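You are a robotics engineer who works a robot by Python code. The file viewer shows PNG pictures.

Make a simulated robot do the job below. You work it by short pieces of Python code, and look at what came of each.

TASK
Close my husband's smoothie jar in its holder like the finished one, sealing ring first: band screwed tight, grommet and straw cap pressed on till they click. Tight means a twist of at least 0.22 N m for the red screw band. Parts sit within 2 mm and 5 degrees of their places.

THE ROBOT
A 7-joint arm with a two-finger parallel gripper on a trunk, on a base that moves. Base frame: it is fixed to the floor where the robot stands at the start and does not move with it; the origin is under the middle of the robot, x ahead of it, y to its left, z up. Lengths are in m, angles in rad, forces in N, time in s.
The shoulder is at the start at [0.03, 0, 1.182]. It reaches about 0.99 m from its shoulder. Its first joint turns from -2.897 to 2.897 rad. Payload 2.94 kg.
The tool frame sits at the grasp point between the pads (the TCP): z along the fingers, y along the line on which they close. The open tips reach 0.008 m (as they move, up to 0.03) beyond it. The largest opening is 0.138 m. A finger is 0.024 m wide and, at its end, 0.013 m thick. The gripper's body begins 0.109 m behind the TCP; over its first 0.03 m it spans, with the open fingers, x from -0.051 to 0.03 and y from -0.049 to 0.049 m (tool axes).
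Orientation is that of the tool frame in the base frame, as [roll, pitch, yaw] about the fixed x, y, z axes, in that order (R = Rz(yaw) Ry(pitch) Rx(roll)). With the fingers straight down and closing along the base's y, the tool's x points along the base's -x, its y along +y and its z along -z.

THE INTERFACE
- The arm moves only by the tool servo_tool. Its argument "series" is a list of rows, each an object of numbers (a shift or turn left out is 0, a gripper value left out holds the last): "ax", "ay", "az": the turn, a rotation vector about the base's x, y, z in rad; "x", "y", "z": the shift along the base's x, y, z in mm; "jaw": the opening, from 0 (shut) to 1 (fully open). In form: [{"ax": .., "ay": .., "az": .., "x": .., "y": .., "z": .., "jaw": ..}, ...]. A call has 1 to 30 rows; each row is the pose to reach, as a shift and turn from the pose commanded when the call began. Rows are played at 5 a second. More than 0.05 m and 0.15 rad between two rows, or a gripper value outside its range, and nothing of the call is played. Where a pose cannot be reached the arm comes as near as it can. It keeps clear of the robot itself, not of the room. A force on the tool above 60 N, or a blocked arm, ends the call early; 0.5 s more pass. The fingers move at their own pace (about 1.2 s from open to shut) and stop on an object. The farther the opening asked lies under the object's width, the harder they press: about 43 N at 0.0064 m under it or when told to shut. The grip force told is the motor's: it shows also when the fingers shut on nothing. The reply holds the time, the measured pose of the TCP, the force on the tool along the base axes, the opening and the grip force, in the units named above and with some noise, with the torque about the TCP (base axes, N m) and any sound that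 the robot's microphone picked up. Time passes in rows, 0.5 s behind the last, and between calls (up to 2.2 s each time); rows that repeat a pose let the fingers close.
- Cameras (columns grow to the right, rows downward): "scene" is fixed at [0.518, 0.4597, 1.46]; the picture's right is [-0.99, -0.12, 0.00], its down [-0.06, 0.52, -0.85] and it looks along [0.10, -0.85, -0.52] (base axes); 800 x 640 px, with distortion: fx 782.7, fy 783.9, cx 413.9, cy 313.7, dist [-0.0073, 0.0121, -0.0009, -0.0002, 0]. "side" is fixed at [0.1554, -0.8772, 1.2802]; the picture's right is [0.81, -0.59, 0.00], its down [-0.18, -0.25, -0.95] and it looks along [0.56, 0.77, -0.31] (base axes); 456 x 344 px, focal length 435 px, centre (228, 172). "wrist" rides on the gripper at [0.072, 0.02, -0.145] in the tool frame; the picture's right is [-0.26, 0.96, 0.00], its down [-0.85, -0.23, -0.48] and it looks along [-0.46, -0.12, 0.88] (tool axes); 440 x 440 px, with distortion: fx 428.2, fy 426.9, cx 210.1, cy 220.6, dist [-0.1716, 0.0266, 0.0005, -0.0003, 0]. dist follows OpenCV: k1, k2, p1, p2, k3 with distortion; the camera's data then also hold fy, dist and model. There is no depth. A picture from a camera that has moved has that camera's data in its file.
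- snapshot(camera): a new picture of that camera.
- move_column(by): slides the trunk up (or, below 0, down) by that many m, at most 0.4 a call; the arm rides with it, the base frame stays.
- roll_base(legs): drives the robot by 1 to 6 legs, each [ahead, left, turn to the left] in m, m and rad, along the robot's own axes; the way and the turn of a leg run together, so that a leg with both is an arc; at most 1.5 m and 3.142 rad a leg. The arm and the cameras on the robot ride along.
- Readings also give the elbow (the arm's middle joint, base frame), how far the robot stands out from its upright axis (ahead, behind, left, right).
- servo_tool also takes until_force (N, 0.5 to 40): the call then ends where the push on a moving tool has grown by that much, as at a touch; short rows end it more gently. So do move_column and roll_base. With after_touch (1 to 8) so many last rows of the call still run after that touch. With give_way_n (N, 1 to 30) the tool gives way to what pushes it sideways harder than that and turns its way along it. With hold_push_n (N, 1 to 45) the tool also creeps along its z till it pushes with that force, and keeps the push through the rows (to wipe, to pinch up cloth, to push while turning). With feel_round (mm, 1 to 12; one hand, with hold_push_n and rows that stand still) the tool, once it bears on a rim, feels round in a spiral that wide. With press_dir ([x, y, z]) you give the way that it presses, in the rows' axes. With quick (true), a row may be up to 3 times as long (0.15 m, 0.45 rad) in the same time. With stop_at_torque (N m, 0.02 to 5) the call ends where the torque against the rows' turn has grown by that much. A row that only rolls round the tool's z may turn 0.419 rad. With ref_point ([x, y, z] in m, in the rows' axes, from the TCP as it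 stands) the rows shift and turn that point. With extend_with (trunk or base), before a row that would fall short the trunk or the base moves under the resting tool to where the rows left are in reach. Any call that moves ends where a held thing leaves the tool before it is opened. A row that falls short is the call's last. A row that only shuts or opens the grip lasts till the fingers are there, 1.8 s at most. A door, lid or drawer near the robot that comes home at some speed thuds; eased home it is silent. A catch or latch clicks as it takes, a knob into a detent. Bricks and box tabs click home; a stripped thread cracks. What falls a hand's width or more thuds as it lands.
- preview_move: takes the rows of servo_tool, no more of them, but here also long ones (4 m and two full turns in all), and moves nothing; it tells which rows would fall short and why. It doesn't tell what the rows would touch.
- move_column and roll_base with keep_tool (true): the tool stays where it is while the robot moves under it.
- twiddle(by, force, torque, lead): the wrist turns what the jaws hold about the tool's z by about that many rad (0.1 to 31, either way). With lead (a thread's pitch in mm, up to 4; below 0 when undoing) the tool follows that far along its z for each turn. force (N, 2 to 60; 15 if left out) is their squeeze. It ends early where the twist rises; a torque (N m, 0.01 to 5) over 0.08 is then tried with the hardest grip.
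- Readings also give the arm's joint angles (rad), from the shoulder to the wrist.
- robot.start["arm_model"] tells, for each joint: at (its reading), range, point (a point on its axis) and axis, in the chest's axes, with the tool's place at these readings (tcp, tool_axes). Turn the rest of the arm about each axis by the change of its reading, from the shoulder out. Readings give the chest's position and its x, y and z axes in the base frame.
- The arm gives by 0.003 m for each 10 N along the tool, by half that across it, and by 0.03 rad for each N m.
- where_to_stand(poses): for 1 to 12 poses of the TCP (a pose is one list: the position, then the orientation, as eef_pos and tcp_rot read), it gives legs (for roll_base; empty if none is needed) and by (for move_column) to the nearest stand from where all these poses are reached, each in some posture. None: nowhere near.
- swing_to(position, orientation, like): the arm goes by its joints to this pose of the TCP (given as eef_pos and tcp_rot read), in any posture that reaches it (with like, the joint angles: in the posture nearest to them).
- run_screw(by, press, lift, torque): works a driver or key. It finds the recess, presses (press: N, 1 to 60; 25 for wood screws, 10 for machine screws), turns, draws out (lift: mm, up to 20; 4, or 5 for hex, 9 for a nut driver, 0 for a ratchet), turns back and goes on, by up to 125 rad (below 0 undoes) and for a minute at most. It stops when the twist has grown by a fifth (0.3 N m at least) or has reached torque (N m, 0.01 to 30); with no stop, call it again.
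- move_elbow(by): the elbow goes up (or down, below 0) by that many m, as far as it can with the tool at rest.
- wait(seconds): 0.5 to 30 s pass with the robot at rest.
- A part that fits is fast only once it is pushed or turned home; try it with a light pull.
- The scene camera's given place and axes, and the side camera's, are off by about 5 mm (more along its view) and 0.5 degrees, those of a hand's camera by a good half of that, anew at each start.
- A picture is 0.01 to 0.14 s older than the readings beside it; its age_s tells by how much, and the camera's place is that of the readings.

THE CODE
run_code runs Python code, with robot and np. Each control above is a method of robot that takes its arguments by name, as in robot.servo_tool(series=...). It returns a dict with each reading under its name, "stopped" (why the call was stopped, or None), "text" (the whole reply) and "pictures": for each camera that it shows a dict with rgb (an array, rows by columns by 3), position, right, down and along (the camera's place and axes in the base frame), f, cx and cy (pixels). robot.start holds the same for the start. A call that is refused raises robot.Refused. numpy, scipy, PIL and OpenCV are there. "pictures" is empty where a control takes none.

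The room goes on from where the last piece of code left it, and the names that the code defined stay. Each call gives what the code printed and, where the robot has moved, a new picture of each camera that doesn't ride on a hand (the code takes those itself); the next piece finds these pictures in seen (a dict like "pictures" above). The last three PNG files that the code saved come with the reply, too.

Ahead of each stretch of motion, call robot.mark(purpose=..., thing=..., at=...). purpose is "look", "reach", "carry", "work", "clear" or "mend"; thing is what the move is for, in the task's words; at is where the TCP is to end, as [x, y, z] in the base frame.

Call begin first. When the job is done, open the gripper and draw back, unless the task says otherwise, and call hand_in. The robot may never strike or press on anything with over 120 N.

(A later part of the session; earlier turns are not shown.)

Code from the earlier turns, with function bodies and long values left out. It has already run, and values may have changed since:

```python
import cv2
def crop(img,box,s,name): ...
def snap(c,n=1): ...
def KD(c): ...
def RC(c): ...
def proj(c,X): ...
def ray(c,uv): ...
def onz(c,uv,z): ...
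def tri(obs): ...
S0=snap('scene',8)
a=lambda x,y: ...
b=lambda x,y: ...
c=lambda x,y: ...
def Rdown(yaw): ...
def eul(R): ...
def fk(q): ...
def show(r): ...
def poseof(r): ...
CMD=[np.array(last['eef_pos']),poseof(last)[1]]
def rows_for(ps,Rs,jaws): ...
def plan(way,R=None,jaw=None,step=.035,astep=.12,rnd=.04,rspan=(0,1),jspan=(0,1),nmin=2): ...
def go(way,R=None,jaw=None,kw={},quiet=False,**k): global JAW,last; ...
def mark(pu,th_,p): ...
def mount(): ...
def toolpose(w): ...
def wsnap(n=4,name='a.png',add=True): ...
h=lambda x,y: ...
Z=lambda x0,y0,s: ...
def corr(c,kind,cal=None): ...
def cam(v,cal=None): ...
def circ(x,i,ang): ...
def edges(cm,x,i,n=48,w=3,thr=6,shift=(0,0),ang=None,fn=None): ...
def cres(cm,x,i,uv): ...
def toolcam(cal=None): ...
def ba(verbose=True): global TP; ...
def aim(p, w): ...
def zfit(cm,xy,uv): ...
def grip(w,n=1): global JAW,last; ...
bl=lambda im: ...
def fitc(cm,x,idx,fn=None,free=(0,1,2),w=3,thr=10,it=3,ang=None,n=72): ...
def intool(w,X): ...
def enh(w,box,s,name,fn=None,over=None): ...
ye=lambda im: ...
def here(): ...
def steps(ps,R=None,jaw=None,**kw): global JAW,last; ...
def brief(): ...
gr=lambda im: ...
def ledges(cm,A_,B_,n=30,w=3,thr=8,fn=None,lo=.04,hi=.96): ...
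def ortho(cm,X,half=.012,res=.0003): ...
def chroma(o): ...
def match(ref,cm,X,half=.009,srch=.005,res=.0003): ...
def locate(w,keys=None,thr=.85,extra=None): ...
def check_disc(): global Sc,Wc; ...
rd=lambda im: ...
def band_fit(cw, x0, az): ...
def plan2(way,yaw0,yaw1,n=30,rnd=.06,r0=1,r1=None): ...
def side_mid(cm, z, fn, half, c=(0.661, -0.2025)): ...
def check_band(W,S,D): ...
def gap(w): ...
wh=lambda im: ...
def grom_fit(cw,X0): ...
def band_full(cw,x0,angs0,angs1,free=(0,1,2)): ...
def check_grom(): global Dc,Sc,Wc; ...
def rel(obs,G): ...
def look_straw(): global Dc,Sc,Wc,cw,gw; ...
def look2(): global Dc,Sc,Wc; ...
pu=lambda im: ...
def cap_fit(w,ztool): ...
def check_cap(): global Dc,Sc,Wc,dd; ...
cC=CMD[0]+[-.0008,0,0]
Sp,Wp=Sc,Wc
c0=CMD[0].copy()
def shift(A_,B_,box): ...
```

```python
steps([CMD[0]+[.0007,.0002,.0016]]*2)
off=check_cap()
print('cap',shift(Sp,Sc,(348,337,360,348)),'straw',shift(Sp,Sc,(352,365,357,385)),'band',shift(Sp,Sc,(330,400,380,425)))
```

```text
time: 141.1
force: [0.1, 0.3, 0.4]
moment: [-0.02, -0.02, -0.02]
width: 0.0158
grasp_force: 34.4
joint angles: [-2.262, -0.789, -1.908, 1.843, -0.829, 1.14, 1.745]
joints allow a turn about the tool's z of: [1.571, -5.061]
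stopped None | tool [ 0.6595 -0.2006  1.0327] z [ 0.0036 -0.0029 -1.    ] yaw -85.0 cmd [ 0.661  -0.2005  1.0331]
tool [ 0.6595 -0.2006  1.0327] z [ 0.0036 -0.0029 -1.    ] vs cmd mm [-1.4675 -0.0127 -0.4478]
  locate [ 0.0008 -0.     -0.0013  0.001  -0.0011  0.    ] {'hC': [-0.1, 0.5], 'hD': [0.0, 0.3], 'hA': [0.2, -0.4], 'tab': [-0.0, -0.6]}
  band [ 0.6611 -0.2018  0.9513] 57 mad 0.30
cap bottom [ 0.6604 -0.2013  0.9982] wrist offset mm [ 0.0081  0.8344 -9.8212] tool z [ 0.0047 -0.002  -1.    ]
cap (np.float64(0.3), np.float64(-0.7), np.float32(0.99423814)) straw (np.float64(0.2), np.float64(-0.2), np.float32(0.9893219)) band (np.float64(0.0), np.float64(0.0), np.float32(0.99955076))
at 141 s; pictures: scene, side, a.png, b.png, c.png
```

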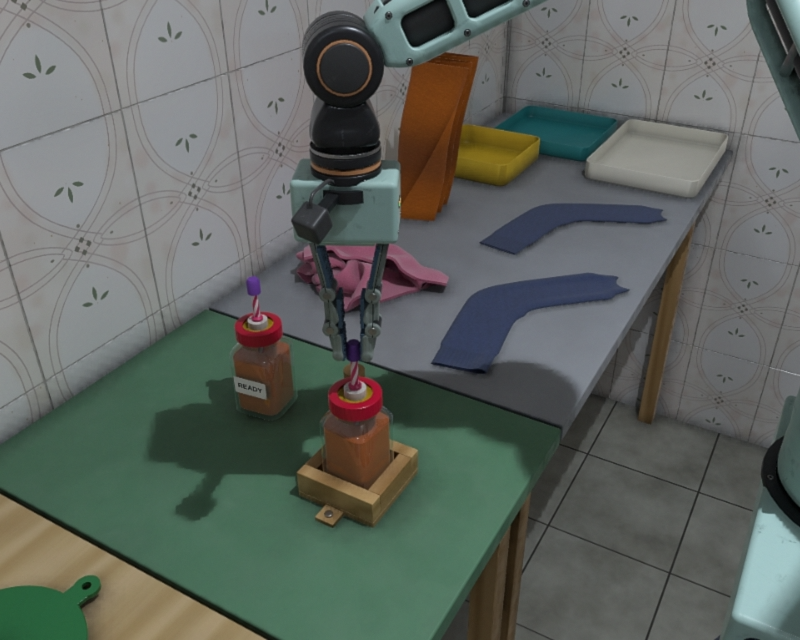

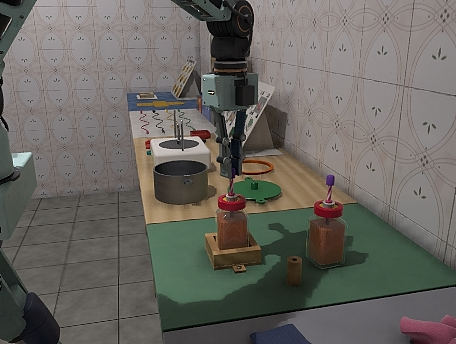

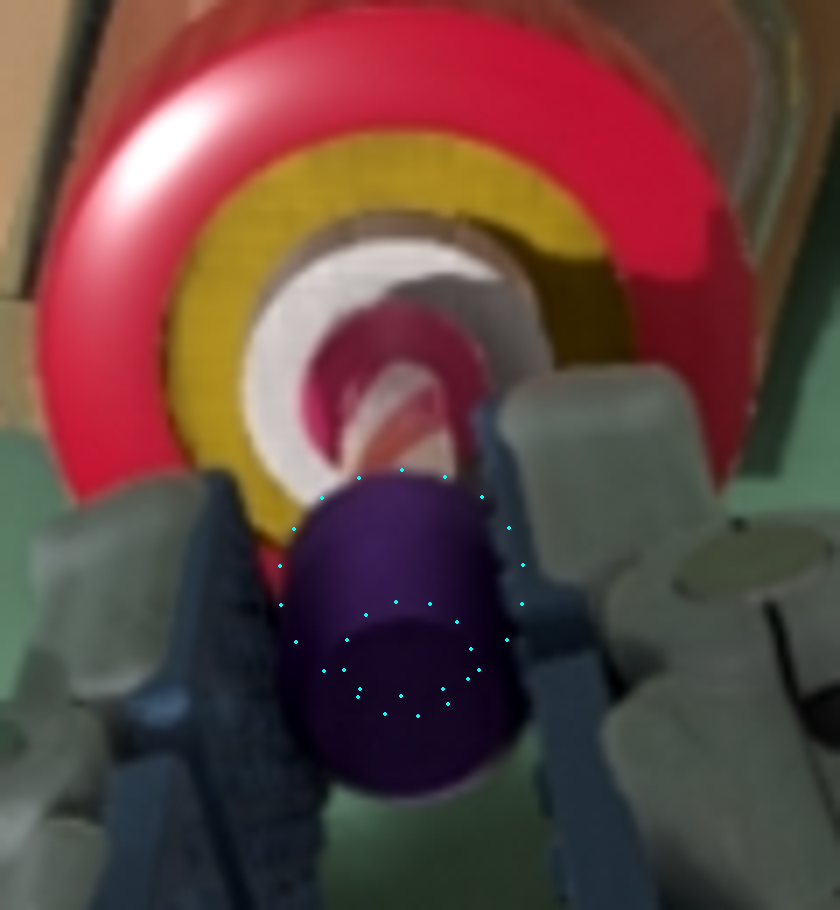

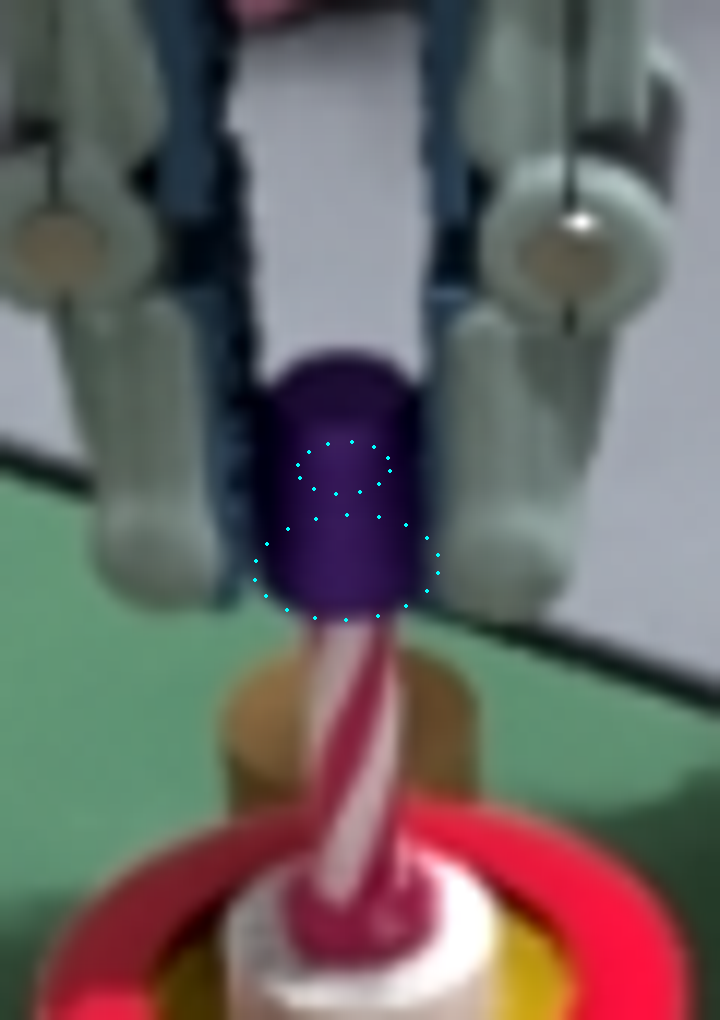

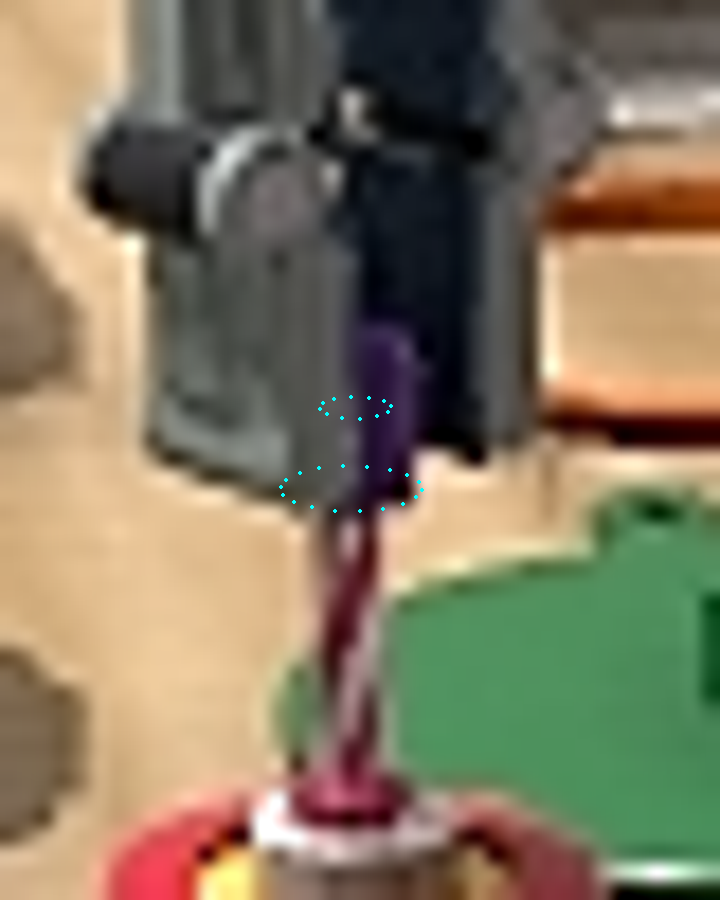

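```python
c0=CMD[0]+[0,-.0004,-.0018]; p=np.array([.56,-.19,1.15])
mark('clear','straw cap',p)
last=robot.servo_tool(series=rows_for([c0]*3,[CMD[1]]*3,[None,None,.034/.138])); CMD[0]=c0; JAW=.034/.138; brief()
go([c0+[0,0,.08],p],jaw=.6,step=.03,quiet=True); brief()
WF=wsnap(6); SF=snap('scene',10); DF=snap('side',10)
crop(SF['rgb'],(215,265,425,525),4,'b.png'); crop(DF['rgb'],(195,160,355,280),8,'c.png')
def blob(w,box):
    im=w['f32'][box[1]:box[3],box[0]:box[2]]; m=np.clip((im[...,2]-im[...,1])/(im.sum(2)+10)/.12,0,1)*(im[...,2]>im[...,0]); yy,xx=np.mgrid[box[1]:box[3],box[0]:box[2]]; return (m*xx).sum()/m.sum(),(m*yy).sum()/m.sum()
co=tri([(cam('S0'),blob(SF,(342,336,364,364))),(cam('D0'),blob(DF,(224,164,240,184)))]); cf=tri([(cam('S0'),blob(SF,(243,272,264,299))),(cam('D0'),blob(DF,(322,171,338,189)))])
print(co,cf)
bo=band_full(cam('S0'),[.661,-.202,.9513],np.arange(200,250,3),np.arange(50,160,3),(0,2)); bf=band_full(cam('S0') if False else corr(SF,'scene'),[.8066,-.3339,.945],[],np.arange(60,170,3),(0,2)); bo=band_full(corr(SF,'scene'),[.661,-.202,.9513],[],np.arange(50,160,3),(0,2))
print('cap over band mm: ours',(co[0]-bo[:3])*1000,'finished',(cf[0]-bf[:3])*1000)
print('finished jar moved px',shift(S0,SF,(232,275,295,415)))
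```

```text
time: 142.2
force: [-0.2, 0.3, -0.6]
mean force: [0.12, -0.38, 0.13]
moment: [-0.01, -0.01, -0.03]
width: 0.0338
grasp_force: 0.0
joint angles: [-2.262, -0.791, -1.909, 1.845, -0.833, 1.136, 1.747]
joints allow a turn about the tool's z of: [1.571, -5.061]
stopped None | tool [ 0.6603 -0.1996  1.0296] z [ 0.0047 -0.0024 -1.    ] yaw -85.0 cmd [ 0.661  -0.2009  1.0313]
rows 9 stopped None err mm [-1.6 -0.3 -3.1] rot [-0.0001 -0.0062  0.0016]
time: 144.4
force: [0.2, -0.3, 0.3]
moment: [-0.01, 0.01, 0.01]
width: 0.0815
grasp_force: 0.1
joint angles: [-1.705, -0.555, -1.419, 2.002, -0.578, 1.276, 1.585]
joints allow a turn about the tool's z of: [1.92, -5.061]
stopped None | tool [ 0.5578 -0.191   1.1475] z [ 0.0083 -0.0039 -1.    ] yaw -85.0 cmd [ 0.56 -0.19  1.15]
tool [ 0.5579 -0.191   1.1474] z [ 0.0083 -0.0038 -1.    ] vs cmd mm [-2.146  -0.9728 -2.5504]
(array([ 0.6607, -0.2022,  1.0055]), [array([0.2, 0.2]), array([ 0.1, -0.1])]) (array([ 0.8066, -0.3341,  0.9987]), [array([-0., -0.]), array([-0.,  0.])])
  band [ 0.6578 -0.202   0.9517] 15 mad 0.42
  band [ 0.8066 -0.3339  0.9453] 37 mad 0.10
  band [ 0.661  -0.202   0.9518] 37 mad 0.00
cap over band mm: ours [-0.336  -0.183  53.6579] finished [-0.0652 -0.1782 53.3294]
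finished jar moved px (np.float64(0.0), np.float64(0.0), np.float32(0.9866299))
at 144 s; pictures: scene, side, a.png, b.png, c.png
```

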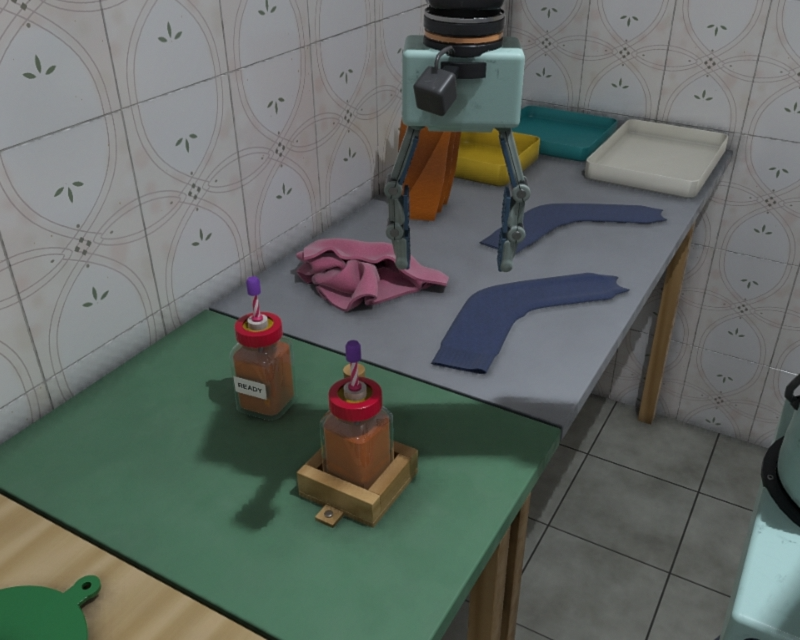

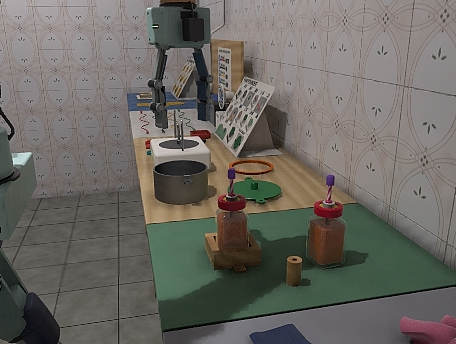

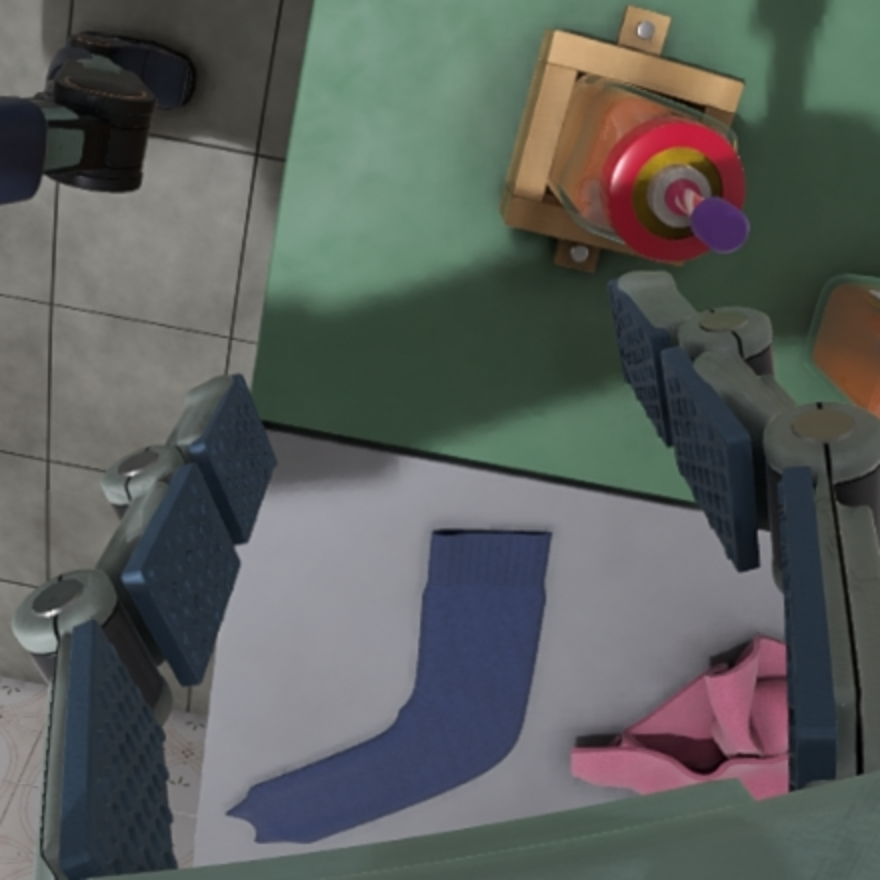

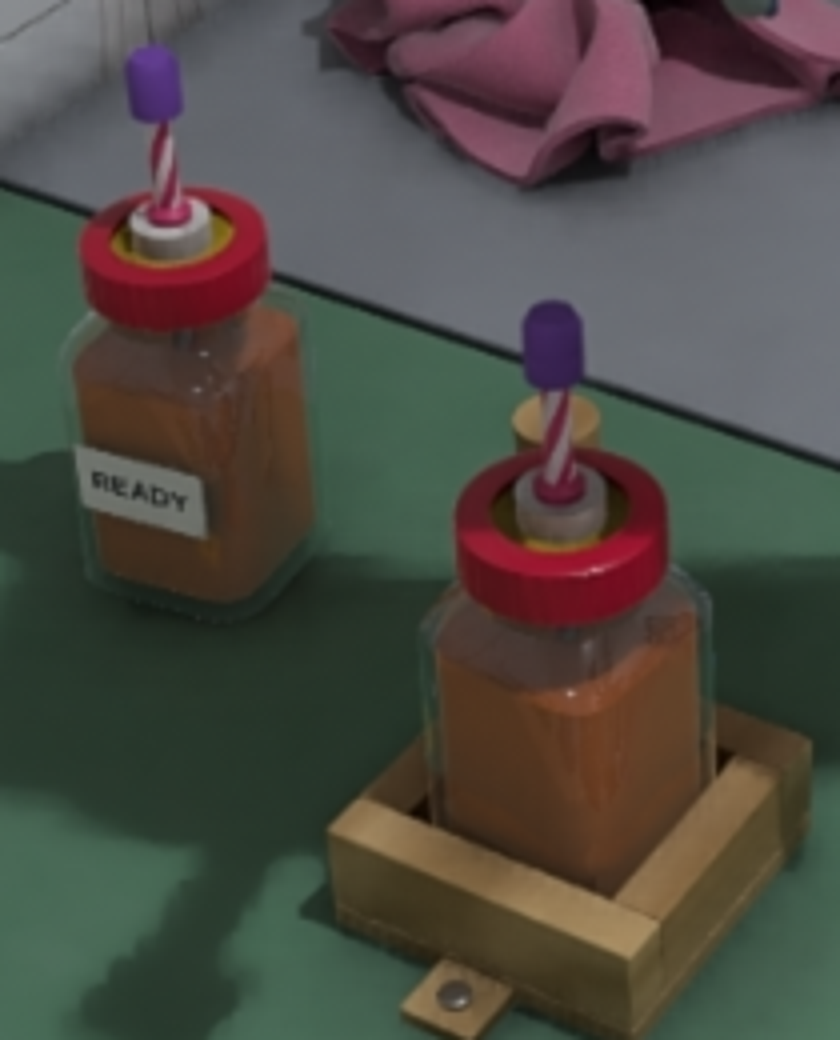

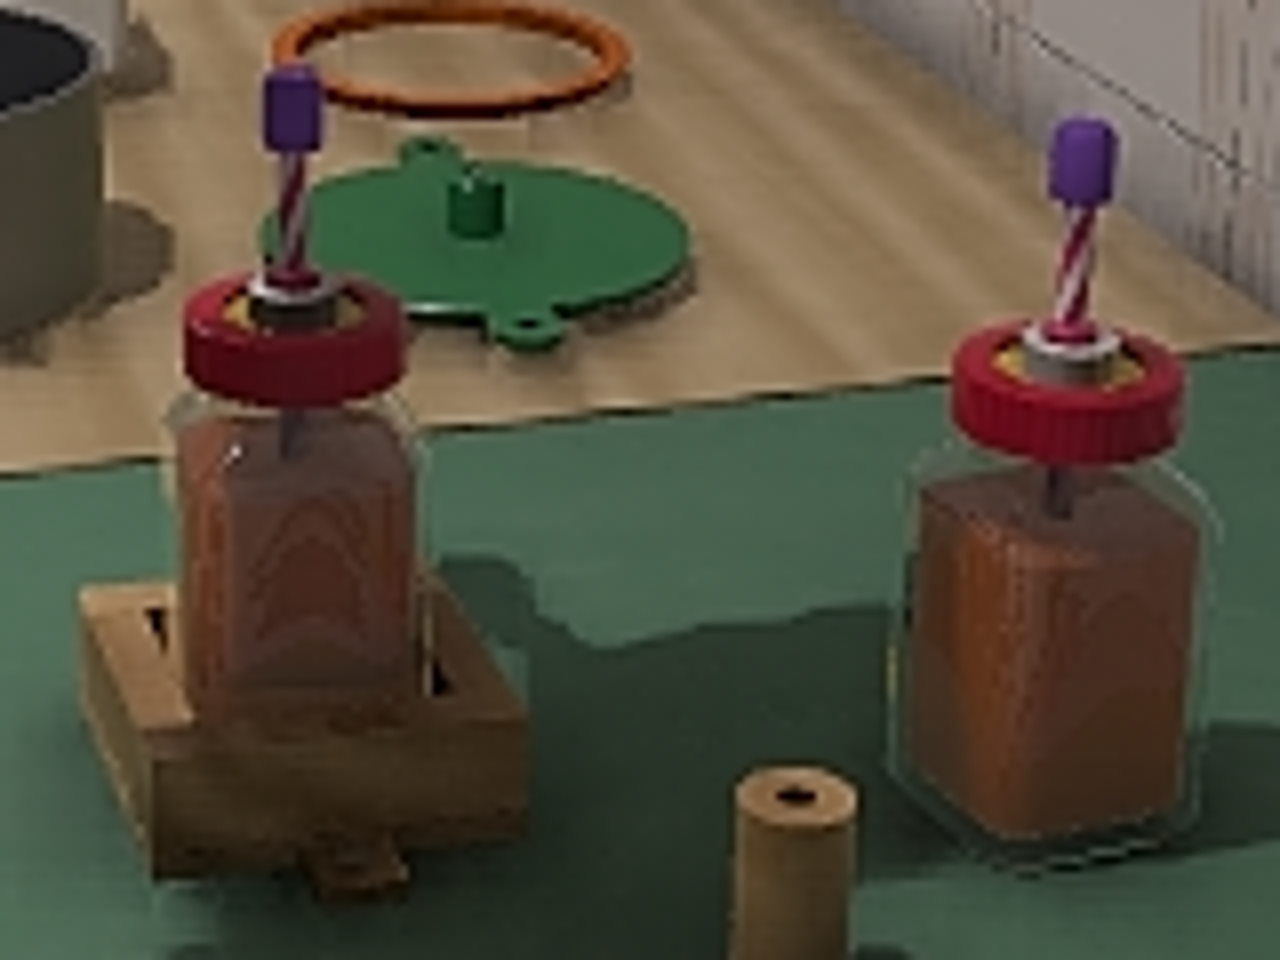

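Request:
hand_in()

```text
Handed in.
```

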